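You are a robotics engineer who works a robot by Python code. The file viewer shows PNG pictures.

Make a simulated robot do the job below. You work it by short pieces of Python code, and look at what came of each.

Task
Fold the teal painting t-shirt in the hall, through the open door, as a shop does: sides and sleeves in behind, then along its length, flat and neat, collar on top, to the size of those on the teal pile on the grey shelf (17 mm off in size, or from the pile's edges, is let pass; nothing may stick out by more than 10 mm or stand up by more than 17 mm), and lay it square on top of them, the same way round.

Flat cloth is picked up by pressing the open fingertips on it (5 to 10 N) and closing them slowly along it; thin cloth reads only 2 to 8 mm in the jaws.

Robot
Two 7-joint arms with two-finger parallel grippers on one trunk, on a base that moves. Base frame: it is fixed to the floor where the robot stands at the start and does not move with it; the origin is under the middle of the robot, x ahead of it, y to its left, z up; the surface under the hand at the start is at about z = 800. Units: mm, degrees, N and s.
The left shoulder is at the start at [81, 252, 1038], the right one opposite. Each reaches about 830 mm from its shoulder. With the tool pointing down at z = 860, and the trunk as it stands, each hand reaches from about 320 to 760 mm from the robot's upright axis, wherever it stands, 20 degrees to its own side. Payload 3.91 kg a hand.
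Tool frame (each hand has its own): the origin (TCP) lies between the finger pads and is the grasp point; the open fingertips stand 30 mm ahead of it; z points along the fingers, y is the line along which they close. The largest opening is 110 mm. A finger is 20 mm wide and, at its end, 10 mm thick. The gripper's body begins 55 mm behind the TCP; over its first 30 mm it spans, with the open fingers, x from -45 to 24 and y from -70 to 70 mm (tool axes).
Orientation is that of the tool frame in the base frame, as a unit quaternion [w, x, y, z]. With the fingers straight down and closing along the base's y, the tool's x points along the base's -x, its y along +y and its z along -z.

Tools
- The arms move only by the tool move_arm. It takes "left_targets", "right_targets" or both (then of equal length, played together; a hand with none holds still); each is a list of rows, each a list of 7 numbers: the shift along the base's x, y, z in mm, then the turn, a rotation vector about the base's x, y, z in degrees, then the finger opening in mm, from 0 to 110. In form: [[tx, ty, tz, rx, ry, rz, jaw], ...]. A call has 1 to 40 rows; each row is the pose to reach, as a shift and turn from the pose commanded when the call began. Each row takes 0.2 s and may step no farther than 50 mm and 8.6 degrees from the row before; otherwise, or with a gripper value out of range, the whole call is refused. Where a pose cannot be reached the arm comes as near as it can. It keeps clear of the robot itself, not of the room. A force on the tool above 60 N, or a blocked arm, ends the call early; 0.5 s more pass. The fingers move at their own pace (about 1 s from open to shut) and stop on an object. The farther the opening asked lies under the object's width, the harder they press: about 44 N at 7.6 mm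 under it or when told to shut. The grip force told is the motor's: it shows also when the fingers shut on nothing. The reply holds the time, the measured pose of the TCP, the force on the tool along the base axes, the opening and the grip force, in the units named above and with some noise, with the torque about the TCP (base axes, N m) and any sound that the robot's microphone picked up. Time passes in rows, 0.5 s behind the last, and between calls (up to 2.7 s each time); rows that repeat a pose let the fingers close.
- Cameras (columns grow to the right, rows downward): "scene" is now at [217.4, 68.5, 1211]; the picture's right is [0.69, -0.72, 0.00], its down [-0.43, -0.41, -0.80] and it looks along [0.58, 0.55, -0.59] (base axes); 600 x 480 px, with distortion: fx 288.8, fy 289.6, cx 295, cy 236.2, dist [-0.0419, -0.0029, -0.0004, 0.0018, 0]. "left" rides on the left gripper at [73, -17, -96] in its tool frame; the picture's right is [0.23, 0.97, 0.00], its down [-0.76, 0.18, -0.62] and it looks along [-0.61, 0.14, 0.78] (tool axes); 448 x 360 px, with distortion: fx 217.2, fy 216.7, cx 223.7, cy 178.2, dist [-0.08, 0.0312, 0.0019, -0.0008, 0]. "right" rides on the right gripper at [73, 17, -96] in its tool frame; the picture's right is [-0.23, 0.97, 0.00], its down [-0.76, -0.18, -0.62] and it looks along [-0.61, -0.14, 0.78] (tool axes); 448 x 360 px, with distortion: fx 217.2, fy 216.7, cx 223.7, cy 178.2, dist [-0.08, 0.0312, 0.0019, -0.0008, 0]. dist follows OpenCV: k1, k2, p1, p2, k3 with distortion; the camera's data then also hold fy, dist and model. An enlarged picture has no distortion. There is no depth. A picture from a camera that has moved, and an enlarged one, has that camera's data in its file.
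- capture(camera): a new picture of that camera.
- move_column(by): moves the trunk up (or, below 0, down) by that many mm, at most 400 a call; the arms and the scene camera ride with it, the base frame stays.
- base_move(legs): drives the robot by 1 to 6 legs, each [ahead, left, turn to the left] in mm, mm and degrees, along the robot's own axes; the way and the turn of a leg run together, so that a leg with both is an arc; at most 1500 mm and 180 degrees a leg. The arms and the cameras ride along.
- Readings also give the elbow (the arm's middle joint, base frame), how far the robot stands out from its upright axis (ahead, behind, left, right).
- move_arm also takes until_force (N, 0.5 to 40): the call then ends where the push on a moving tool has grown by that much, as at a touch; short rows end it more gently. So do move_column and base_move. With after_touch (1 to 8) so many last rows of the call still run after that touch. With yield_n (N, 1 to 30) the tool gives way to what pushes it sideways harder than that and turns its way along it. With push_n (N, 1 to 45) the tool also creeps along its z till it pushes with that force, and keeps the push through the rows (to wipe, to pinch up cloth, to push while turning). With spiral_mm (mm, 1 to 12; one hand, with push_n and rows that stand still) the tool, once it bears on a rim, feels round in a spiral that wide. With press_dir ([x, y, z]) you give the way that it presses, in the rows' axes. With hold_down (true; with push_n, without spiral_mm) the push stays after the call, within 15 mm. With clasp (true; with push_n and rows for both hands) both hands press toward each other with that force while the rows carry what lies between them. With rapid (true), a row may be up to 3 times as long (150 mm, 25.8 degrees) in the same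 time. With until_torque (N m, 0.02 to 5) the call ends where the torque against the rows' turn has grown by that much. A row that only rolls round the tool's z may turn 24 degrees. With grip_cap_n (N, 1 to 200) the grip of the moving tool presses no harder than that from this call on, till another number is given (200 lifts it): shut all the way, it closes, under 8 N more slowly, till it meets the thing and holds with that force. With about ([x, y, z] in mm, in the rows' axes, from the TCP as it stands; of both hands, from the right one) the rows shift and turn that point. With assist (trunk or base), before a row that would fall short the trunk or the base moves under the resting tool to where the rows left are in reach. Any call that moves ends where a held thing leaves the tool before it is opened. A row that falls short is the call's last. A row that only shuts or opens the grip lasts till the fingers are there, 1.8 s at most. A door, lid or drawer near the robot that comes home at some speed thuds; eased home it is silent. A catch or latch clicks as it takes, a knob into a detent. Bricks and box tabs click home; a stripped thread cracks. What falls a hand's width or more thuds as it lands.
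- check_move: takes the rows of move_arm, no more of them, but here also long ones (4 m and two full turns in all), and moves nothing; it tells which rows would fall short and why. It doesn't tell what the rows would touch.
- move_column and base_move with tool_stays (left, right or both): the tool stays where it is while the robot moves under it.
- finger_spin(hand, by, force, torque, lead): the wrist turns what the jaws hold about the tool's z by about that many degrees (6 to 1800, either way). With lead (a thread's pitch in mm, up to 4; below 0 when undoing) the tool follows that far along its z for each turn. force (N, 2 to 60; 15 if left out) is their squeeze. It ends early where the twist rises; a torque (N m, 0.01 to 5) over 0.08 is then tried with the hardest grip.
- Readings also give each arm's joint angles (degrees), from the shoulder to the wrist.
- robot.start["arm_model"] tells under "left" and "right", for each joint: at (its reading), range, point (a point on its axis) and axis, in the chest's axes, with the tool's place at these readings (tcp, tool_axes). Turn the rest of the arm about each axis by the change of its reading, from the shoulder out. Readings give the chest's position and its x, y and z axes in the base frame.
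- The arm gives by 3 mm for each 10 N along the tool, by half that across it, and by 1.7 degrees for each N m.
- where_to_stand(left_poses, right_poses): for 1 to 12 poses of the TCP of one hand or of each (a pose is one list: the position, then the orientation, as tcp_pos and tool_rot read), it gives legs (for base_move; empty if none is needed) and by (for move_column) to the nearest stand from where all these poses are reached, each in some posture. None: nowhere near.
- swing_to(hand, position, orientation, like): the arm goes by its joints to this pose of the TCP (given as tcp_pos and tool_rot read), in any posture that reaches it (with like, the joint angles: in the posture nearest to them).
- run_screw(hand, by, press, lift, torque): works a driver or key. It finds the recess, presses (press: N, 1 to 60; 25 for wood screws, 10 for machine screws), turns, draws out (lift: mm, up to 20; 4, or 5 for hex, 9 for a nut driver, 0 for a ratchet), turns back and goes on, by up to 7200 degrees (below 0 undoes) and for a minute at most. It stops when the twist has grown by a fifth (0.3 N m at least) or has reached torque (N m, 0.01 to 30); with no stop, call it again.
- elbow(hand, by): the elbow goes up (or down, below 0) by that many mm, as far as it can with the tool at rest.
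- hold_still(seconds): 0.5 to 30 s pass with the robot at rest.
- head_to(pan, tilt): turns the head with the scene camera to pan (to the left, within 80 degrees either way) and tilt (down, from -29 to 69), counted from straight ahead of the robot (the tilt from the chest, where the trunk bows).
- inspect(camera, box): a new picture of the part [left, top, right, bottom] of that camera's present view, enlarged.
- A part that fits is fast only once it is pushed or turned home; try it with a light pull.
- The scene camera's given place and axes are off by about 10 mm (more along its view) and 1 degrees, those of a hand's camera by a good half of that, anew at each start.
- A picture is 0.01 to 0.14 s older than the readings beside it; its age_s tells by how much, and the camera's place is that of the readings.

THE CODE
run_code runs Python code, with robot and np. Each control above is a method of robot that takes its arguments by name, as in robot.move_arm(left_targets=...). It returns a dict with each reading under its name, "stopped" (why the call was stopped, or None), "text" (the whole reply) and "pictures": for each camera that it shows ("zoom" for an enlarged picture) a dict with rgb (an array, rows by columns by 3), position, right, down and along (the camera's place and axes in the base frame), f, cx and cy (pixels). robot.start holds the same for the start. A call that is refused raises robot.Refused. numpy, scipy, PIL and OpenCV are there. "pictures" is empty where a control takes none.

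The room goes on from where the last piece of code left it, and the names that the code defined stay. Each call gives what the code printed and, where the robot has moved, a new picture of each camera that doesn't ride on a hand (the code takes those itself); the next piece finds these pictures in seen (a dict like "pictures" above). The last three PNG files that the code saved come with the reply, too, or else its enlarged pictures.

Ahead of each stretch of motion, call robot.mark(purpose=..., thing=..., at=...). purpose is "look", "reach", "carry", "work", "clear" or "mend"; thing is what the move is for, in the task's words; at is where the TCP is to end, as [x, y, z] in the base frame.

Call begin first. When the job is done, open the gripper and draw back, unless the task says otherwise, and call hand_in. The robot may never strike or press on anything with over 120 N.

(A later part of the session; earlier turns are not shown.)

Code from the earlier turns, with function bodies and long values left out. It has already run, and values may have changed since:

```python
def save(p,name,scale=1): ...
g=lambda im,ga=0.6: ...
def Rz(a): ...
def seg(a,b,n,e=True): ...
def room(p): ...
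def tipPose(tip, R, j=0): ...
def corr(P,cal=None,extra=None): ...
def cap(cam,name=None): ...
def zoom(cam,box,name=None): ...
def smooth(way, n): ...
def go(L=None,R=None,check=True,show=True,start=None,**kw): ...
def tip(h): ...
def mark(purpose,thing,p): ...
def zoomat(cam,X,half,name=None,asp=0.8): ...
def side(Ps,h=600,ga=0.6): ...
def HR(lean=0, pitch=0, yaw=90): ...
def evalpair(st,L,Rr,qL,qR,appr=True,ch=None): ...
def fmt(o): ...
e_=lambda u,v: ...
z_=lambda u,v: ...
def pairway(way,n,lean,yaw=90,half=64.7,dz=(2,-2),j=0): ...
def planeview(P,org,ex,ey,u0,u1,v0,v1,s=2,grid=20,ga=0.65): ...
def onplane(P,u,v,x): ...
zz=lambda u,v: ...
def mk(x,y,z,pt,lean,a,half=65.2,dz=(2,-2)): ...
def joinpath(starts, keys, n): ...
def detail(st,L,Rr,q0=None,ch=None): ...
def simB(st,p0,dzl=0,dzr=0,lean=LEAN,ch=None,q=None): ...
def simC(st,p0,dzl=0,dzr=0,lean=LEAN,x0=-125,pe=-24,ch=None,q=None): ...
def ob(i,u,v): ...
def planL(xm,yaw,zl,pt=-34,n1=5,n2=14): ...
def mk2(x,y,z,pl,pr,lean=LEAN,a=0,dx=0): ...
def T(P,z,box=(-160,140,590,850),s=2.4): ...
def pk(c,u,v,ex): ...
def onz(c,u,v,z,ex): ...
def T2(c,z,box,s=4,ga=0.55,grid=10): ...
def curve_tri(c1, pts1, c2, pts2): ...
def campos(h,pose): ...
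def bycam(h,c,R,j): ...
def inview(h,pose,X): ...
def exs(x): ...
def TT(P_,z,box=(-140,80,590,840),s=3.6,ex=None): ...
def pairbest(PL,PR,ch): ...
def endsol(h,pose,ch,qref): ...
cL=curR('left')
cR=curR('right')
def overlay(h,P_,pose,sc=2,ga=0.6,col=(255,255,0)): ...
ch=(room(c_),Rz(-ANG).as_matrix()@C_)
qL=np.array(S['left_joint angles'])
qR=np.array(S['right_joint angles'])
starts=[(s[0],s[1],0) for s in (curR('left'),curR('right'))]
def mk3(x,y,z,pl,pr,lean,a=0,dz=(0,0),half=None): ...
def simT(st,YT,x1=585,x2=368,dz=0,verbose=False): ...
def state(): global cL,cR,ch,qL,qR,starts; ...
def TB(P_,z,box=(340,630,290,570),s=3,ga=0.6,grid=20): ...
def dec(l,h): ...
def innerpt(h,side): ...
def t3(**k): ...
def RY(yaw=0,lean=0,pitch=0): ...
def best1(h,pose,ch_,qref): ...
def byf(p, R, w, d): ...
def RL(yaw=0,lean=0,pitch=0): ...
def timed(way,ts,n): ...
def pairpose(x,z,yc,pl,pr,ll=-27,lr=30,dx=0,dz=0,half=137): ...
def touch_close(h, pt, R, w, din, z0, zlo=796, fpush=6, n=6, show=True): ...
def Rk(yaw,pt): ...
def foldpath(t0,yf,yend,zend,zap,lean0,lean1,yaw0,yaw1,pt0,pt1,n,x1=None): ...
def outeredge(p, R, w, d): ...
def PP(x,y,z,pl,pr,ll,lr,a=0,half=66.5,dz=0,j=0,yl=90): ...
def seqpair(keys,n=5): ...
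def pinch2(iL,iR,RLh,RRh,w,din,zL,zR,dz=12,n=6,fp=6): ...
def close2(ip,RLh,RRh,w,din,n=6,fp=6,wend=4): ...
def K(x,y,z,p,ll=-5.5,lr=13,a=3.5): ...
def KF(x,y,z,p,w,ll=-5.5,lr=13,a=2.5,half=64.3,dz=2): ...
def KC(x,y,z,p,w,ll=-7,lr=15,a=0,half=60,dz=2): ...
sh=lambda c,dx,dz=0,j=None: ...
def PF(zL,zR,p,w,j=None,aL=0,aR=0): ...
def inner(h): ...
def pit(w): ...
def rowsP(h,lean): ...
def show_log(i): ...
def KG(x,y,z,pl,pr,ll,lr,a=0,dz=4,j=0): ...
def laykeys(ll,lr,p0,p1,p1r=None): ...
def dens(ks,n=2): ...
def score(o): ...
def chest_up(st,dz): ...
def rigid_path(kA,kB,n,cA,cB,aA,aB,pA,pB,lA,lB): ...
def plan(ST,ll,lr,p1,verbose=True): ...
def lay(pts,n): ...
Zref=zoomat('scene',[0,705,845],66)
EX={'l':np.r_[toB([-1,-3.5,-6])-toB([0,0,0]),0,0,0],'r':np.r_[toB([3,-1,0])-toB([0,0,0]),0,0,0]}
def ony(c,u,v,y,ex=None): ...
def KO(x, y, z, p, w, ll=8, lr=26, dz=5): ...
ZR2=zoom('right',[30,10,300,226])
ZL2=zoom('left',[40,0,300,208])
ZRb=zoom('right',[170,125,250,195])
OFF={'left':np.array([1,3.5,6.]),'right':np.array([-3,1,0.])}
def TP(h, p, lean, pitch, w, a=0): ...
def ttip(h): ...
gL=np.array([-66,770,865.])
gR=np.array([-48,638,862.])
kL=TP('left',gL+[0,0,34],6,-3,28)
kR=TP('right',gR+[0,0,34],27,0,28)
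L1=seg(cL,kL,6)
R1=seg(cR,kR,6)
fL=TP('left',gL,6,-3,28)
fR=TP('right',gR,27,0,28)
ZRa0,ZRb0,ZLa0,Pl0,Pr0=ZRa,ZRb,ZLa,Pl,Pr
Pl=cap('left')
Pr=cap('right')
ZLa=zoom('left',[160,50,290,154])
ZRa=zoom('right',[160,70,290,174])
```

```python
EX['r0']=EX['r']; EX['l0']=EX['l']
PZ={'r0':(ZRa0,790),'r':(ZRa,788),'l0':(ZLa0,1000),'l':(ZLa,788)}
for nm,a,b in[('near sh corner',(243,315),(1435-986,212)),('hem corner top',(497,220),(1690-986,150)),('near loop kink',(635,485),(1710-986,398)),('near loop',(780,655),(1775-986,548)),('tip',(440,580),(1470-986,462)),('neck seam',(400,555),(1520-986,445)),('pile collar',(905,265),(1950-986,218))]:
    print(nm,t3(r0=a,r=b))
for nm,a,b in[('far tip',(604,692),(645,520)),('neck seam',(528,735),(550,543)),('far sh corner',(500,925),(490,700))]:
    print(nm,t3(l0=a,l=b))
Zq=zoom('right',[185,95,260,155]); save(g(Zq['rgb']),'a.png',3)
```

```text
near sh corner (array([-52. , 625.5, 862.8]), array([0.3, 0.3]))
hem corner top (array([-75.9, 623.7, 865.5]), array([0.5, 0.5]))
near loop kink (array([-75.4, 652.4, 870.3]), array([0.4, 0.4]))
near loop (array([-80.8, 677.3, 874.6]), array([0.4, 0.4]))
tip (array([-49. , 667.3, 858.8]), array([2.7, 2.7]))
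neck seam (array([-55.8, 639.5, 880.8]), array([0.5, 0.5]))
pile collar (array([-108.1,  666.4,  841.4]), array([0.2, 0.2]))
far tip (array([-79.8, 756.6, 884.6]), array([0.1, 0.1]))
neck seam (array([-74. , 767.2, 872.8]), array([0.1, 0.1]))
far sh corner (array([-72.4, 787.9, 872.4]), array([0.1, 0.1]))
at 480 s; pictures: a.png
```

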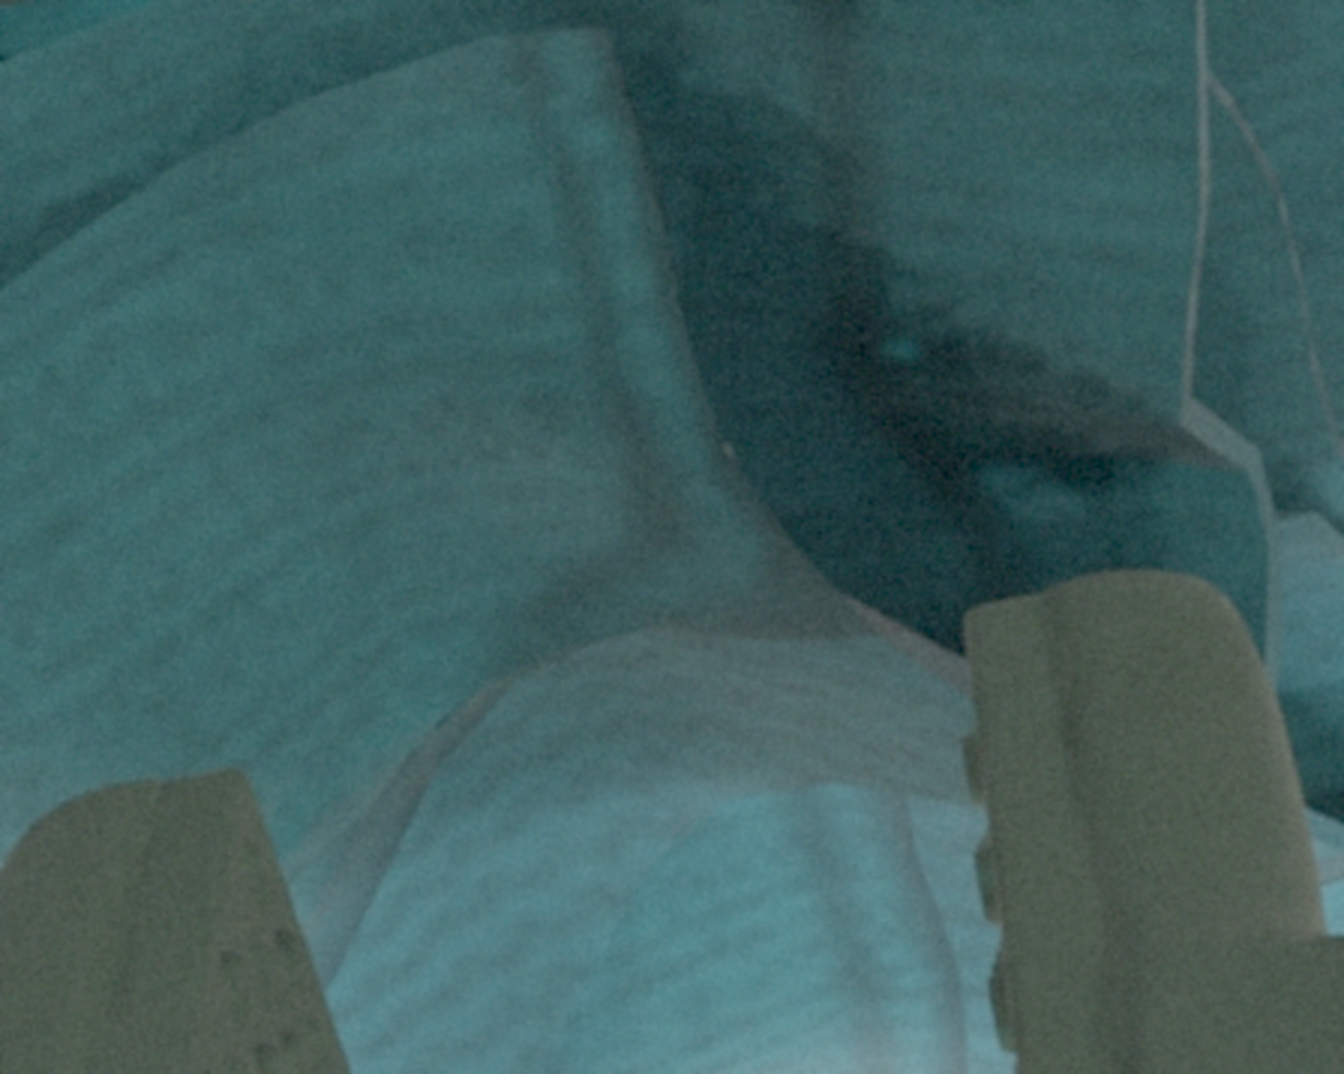

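```python
state()
gL=np.array([-66,772,862.]); gR=np.array([-49,638,861.])
fL=TP('left',gL,6,-3,30); fR=TP('right',gR,27,0,27.3)
r=go(L=seg(cL,fL,6),R=seg(cR,fR,6))
print(ttip('left'),ttip('right'))
Pl=cap('left'); Pr=cap('right')
ZLa=zoom('left',[160,70,290,174]); ZRa=zoom('right',[160,80,290,184])
save(side([ZLa,ZRa],790),'a.png'); save(side([Pl,Pr],790),'b.png')
```

```text
left err 0.1 wall 15 furn 165 jm 31 q [104.  28. -92.  69.  78. -81.  54.] elbow [-278.  546. 1131.]
every row is in reach
Traceback (most recent call last):
  File "code286", line 4, in <module>
    r=go(L=seg(cL,fL,6),R=seg(cR,fR,6))
  File "code36", line 18, in go
    if 'every row' not in t or not ok: print(t); raise RuntimeError('not clear')
                                                 ^^^^^^^^^^^^^^^^^^^^^^^^^^^^^^^
RuntimeError: not clear
at 480 s; pictures: scene
```

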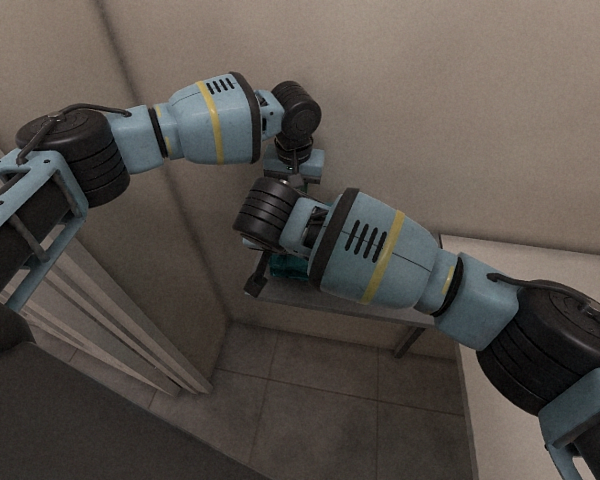

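```python
state()
fL=TP('left',gL,8,-3,30); fR=TP('right',gR,27,0,27.3)
print(fmt(evalpair(None,seg(cL,fL,6),seg(cR,fR,6),qL,qR,False,ch)))
r=go(L=seg(cL,fL,6),R=seg(cR,fR,6))
print(ttip('left'),ttip('right'))
Pl=cap('left'); Pr=cap('right')
ZLa=zoom('left',[160,70,290,174]); ZRa=zoom('right',[160,80,290,184])
save(side([ZLa,ZRa],790),'a.png'); save(side([Pl,Pr],790),'b.png')
```

```text
l err 0 jm 31 wall 18 furn 164 body 230 | r err 0 jm 10 wall 183 furn 153 body 158 | pair 16
  left err 0.1 wall 18 furn 164 jm 31 q [104.  29. -92.  72.  77. -80.  56.] elbow [-284.  544. 1131.]
  right err 0.1 wall 228 furn 153 jm 10 q [ 91. -13. -87.  74.  42. -84.  76.] elbow [ 238.  432. 1061.]
t 481.2 stopped: None
  left [-150.2, 758.8, 897.4] [-0.026, 0.745, -0.663, -0.069] F [-0.1, -0.5, 0.9] w 30.1 g 0.1 elb [-343.1, 509.1, 1134.0] q [105.0, 29.0, -93.2, 71.7, 77.4, -79.4, 56.1]
  right [-122.3, 615.8, 888.4] [-0.155, 0.728, -0.645, -0.173] F [0.1, -1.2, -0.4] w 27.3 g 0.0 elb [187.0, 456.0, 1059.8] q [90.9, -13.4, -86.8, 73.6, 41.4, -84.6, 75.1]
  base [13.7, 121.5, 84.9] out [660.0, 280.0, 460.0, 320.0] chest [15.0, 156.0, 1184.1] head [21.9, 50.0]
  >> left joints allow a turn about the tool's z of: [220.0, -120.0]
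  >> right joints allow a turn about the tool's z of: [110.0, -160.0]
[-65.9 771.5 861.7] [-48.8 638.2 861.6]
at 482 s; pictures: scene, a.png, b.png
```

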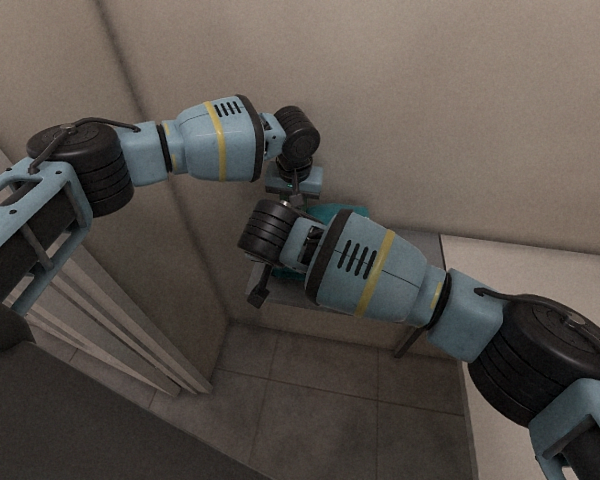

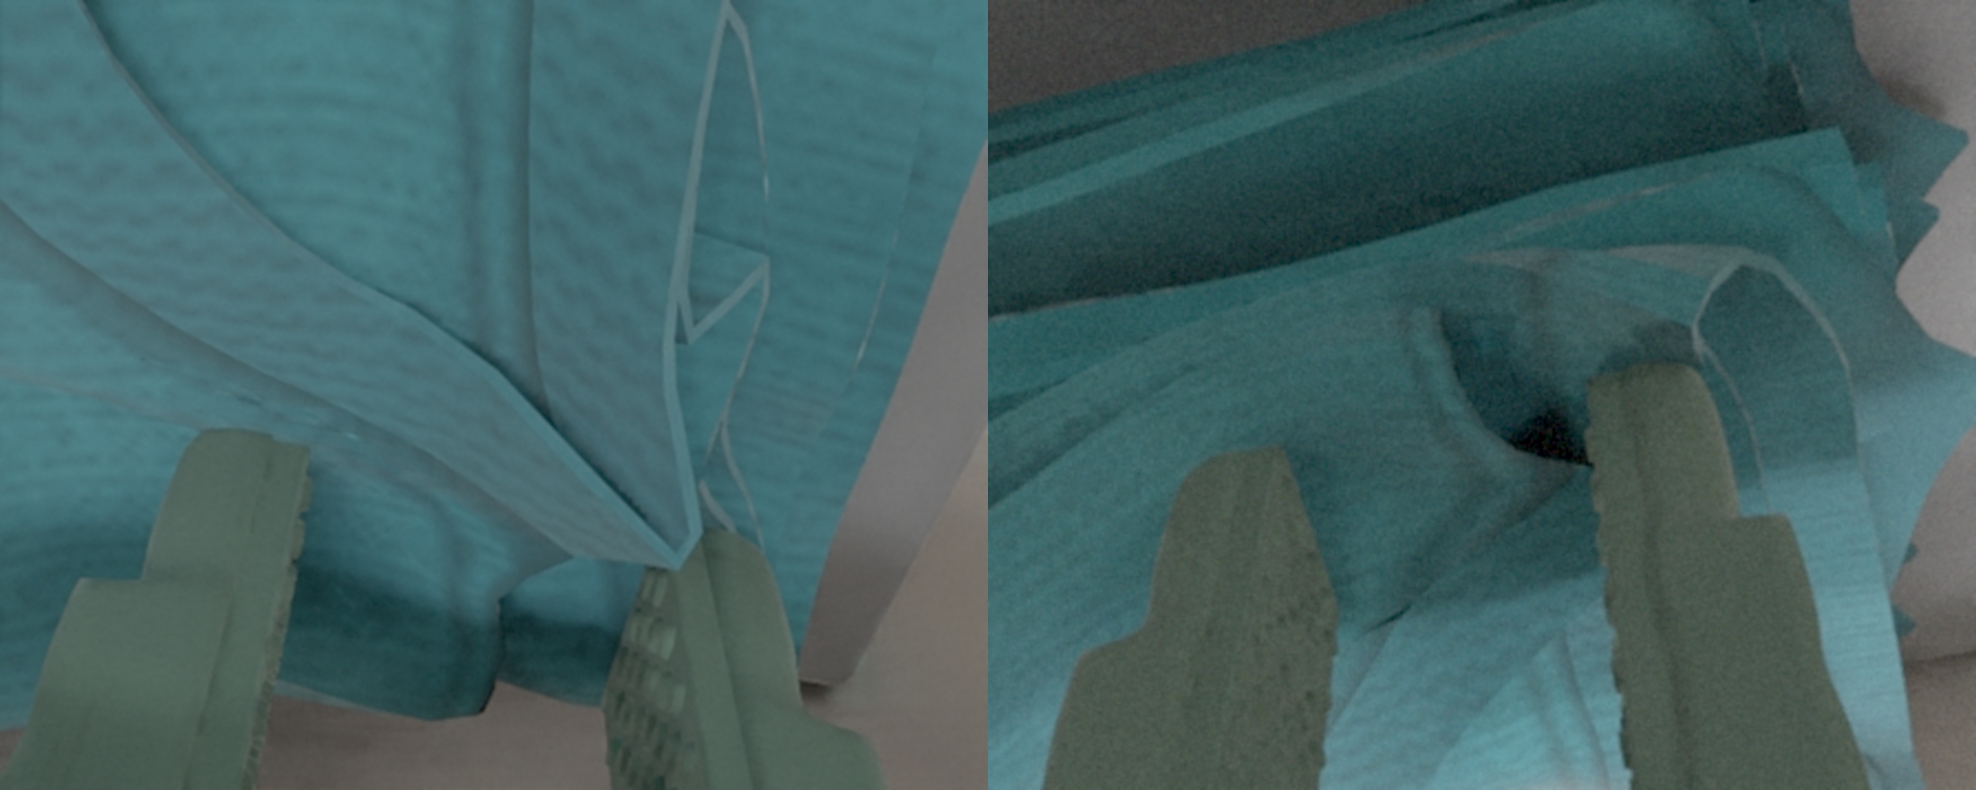

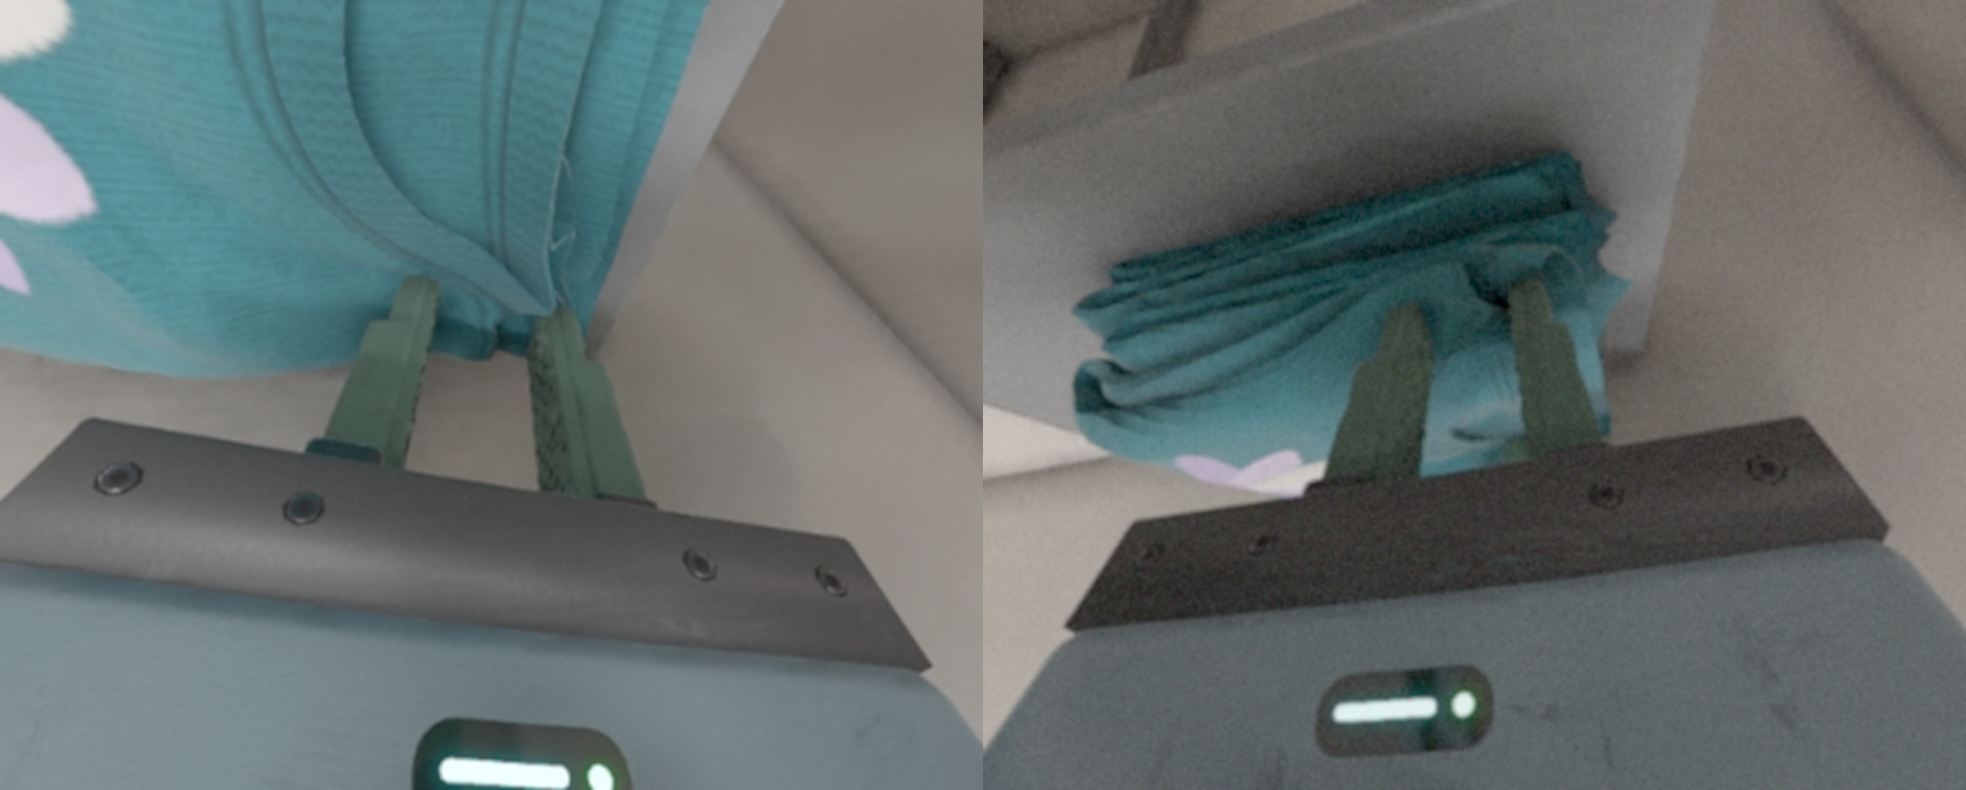

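```python
state()
eL=TP('left',[-74,772,860.5],8,-3,0); eR=TP('right',[-56,638,860],27,0,0)
Lq=seg(cL,eL,6,False)+[eL]; Rq=seg(cR,eR,6,False)+[eR]
r=go(L=Lq,R=Rq)
print(ttip('left'),ttip('right'))
Pl=cap('left'); Pr=cap('right')
ZLa=zoom('left',[160,70,290,174]); ZRa=zoom('right',[160,80,290,184])
save(side([ZLa,ZRa],790),'a.png'); save(side([Pl,Pr],790),'b.png')
```

```text
left err 0.0 wall 22 furn 162 jm 36 q [105.  30. -93.  72.  77. -79.  55.] elbow [-290.  543. 1134.]
  right err 0.0 wall 227 furn 152 jm 8 q [ 91. -15. -87.  72.  41. -84.  75.] elbow [ 230.  430. 1060.]
t 483.1 stopped: None
  left [-158.1, 758.6, 896.6] [-0.024, 0.742, -0.666, -0.07] F [0.3, -0.4, 0.8] w 2.1 g 32.6 elb [-348.1, 507.1, 1133.1] q [104.8, 29.9, -93.1, 72.0, 77.3, -79.4, 55.2]
  right [-130.3, 615.1, 886.7] [-0.158, 0.724, -0.648, -0.175] F [0.8, -0.9, -0.7] w 2.4 g 15.9 elb [178.0, 452.9, 1060.0] q [90.6, -14.9, -87.1, 71.8, 40.7, -84.3, 75.7]
  base [13.7, 121.5, 84.9] out [660.0, 280.0, 460.0, 320.0] chest [15.1, 156.0, 1184.1] head [21.9, 50.0]
  >> left joints allow a turn about the tool's z of: [220.0, -120.0]
  >> right joints allow a turn about the tool's z of: [90.0, -140.0]
[-73.9 772.2 860.9] [-56.7 638.6 860. ]
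at 483 s; pictures: scene, a.png, b.png
```

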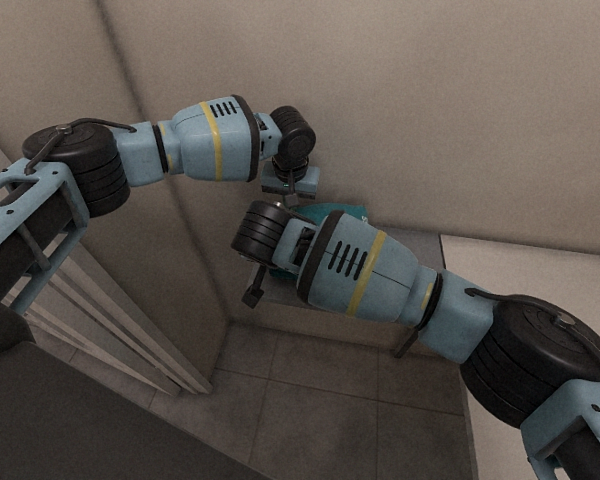

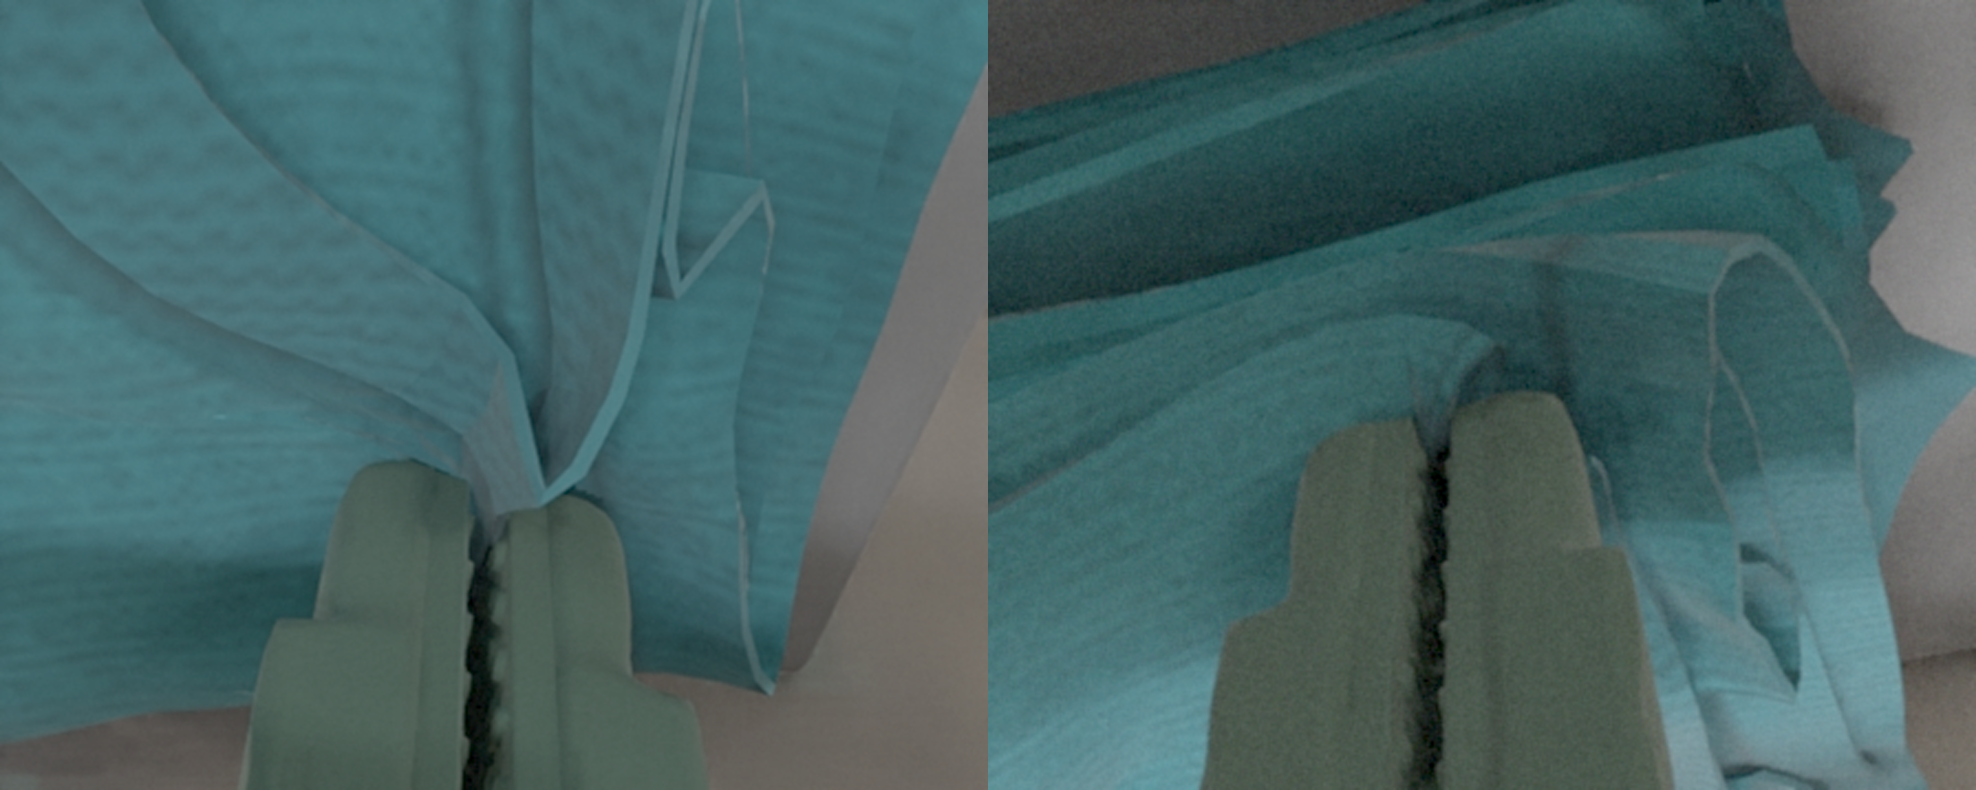

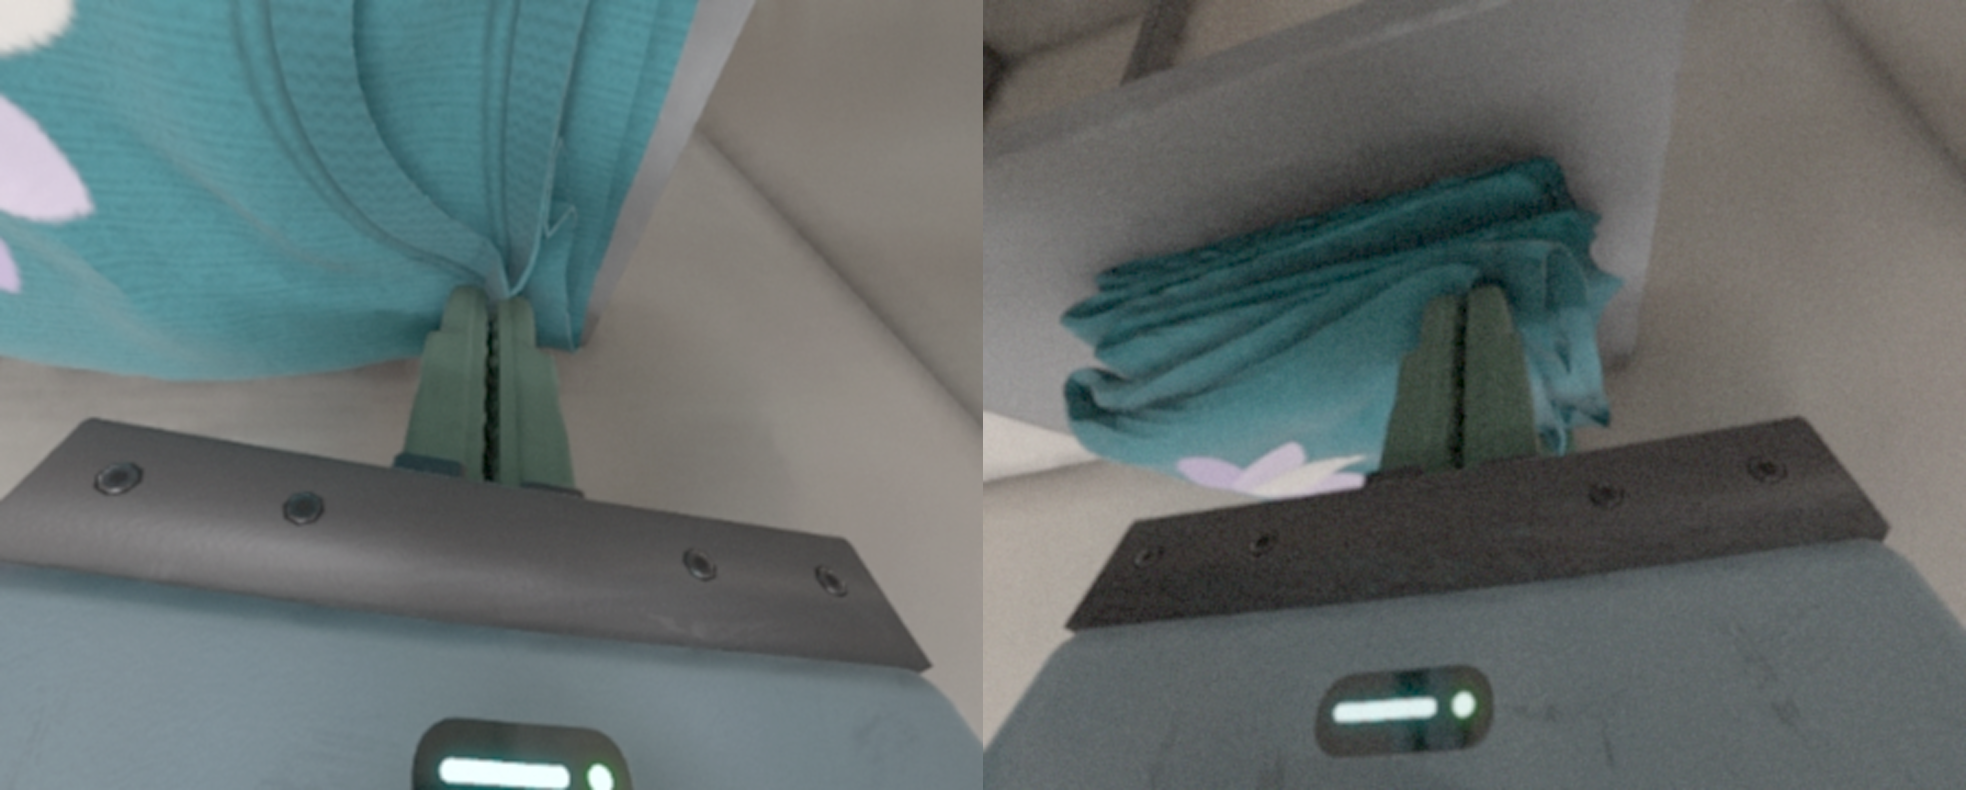

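```python
Zs=zoomat('scene',[70,790,870],35); ZR1=zoom('right',[25,120,135,235]); 
save(side([Zs,ZR1],790),'a.png')
save(np.hstack([TB(Zs,868,box=(0,140,740,840),s=5),TB(Zref,850,box=(0,140,740,840),s=5)]),'b.png')
```

```text
at 483 s; pictures: a.png, b.png
```

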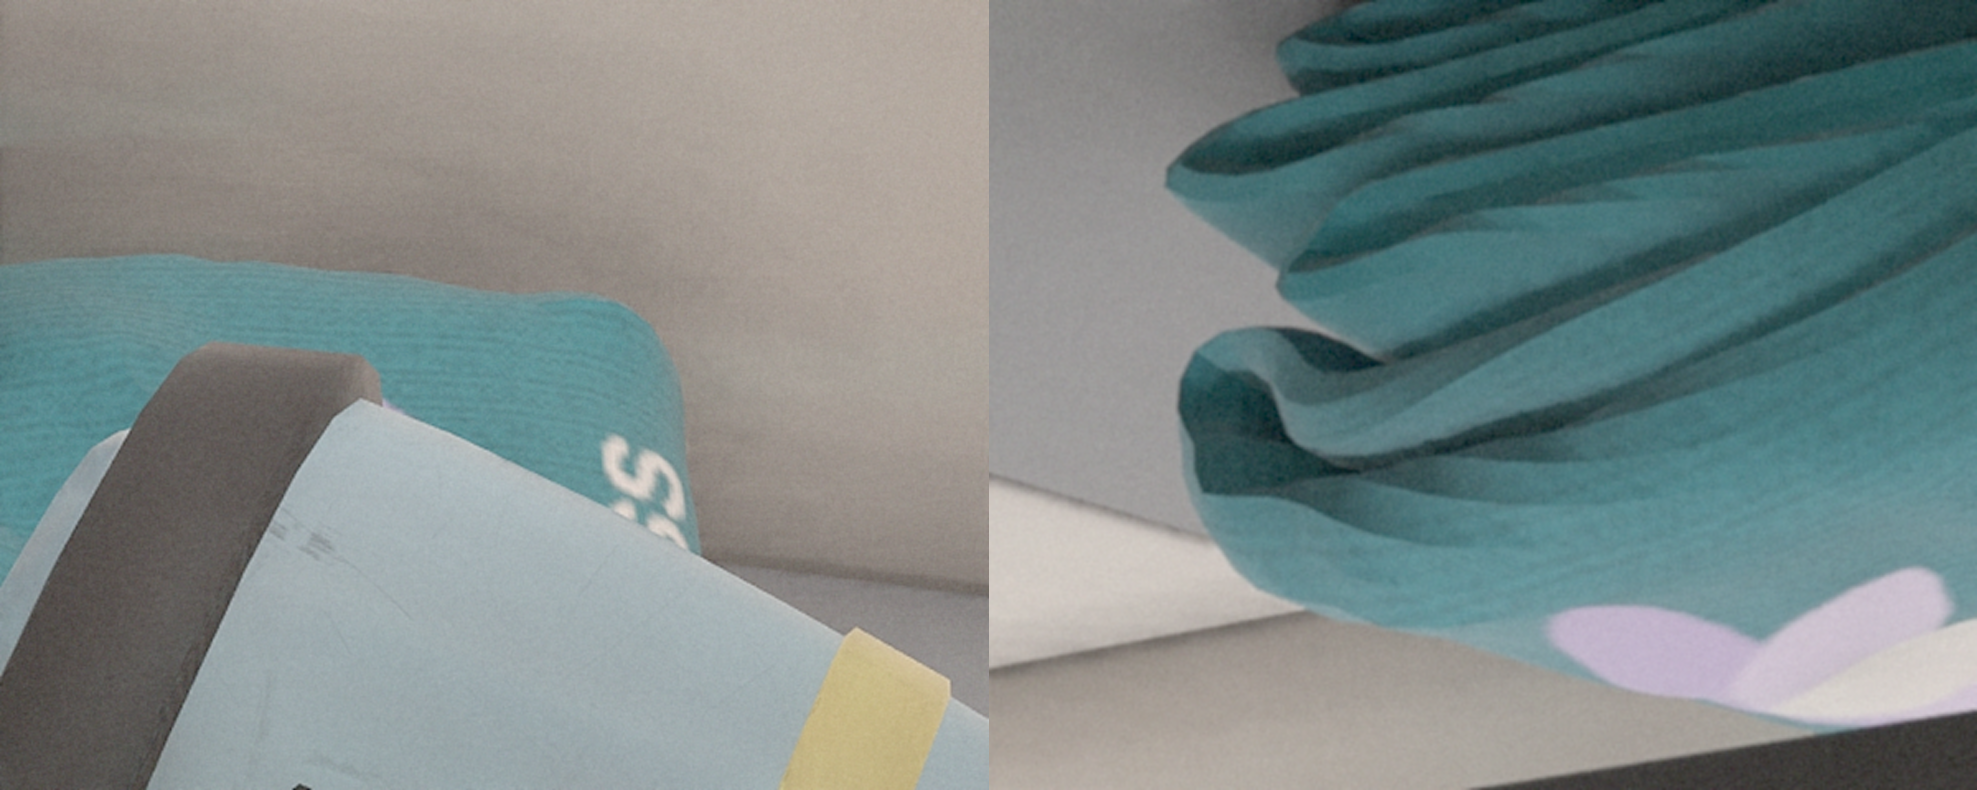

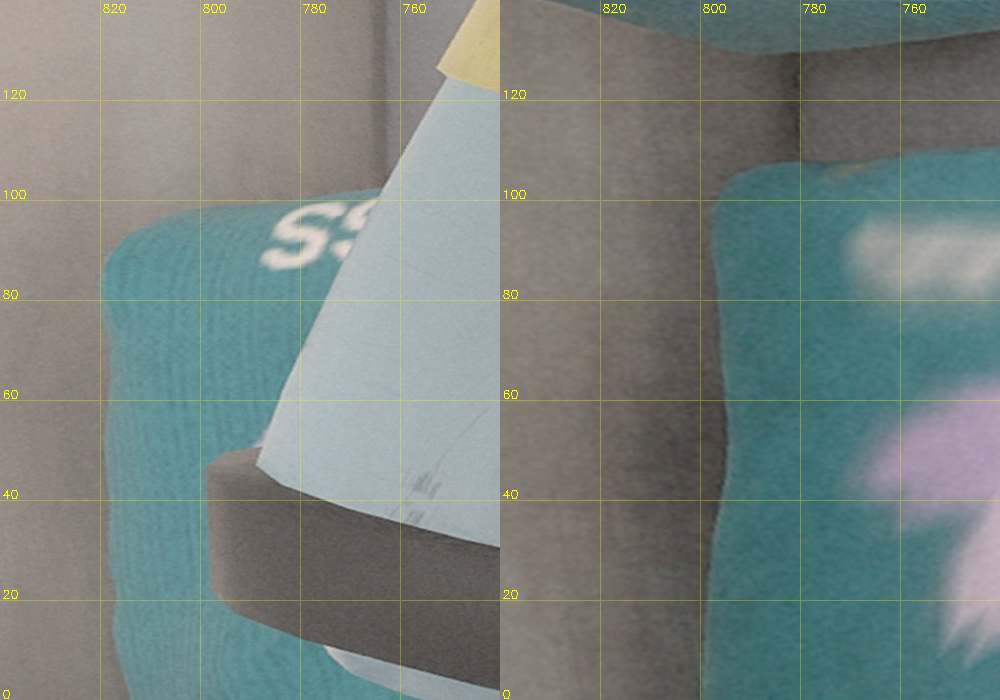

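```python
state()
m1L=TP('left',[-76,772,879],8,-4,0); m1R=TP('right',[-58,638,879],27,0,0)
m2L=TP('left',[-100,772,882],8,-8,0); m2R=TP('right',[-82,638,880],27,-2,0)
Lq=smooth([starts[0],m1L,m2L],9); Rq=smooth([starts[1],m1R,m2R],9)
print(fmt(evalpair(None,Lq,Rq,qL,qR,False,ch)))
mark('mend','teal t-shirt: draw the collar layer flush with the hem',m2R[0])
r=go(L=Lq,R=Rq)
print(ttip('left'),ttip('right'))
Pl=cap('left'); Pr=cap('right')
ZLa=zoom('left',[160,50,290,174]); ZRa=zoom('right',[160,60,290,184]); Zs=zoomat('scene',[70,790,870],35); ZR1=zoom('right',[5,120,135,235])
save(side([ZLa,ZRa],790),'a.png'); save(side([Pl,Pr],790),'b.png'); save(side([Zs,ZR1],790),'c.png')
```

```text
l err 0 jm 31 wall 21 furn 166 body 232 | r err 0 jm 5 wall 183 furn 156 body 149 | pair 15
  left err 0.0 wall 21 furn 166 jm 31 q [108.  32. -94.  74.  77. -84.  55.] elbow [-298.  543. 1148.]
  right err 0.1 wall 228 furn 156 jm 5 q [ 92. -18. -85.  69.  42. -84.  75.] elbow [ 210.  430. 1070.]
t 485.5 stopped: None
  left [-182.8, 755.4, 917.4] [0.005, 0.739, -0.666, -0.096] F [0.0, -0.8, 0.5] w 2.1 g 18.6 elb [-359.0, 505.0, 1145.1] q [107.3, 31.9, -93.6, 74.2, 76.2, -84.3, 54.8]
  right [-154.1, 611.7, 906.4] [-0.141, 0.722, -0.652, -0.187] F [0.4, -1.2, -1.1] w 2.4 g 15.8 elb [161.0, 452.0, 1070.9] q [92.3, -18.0, -85.5, 69.4, 42.5, -83.9, 76.0]
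  base [13.7, 121.5, 84.9] out [660.0, 280.0, 470.0, 320.0] chest [15.1, 156.3, 1183.4] head [21.9, 50.0]
  >> left joints allow a turn about the tool's z of: [220.0, -120.0]
  >> right joints allow a turn about the tool's z of: [30.0, -60.0]
[-101.1  771.8  882. ] [-81.9 637.8 879.7]
at 486 s; pictures: scene, a.png, b.png, c.png
```

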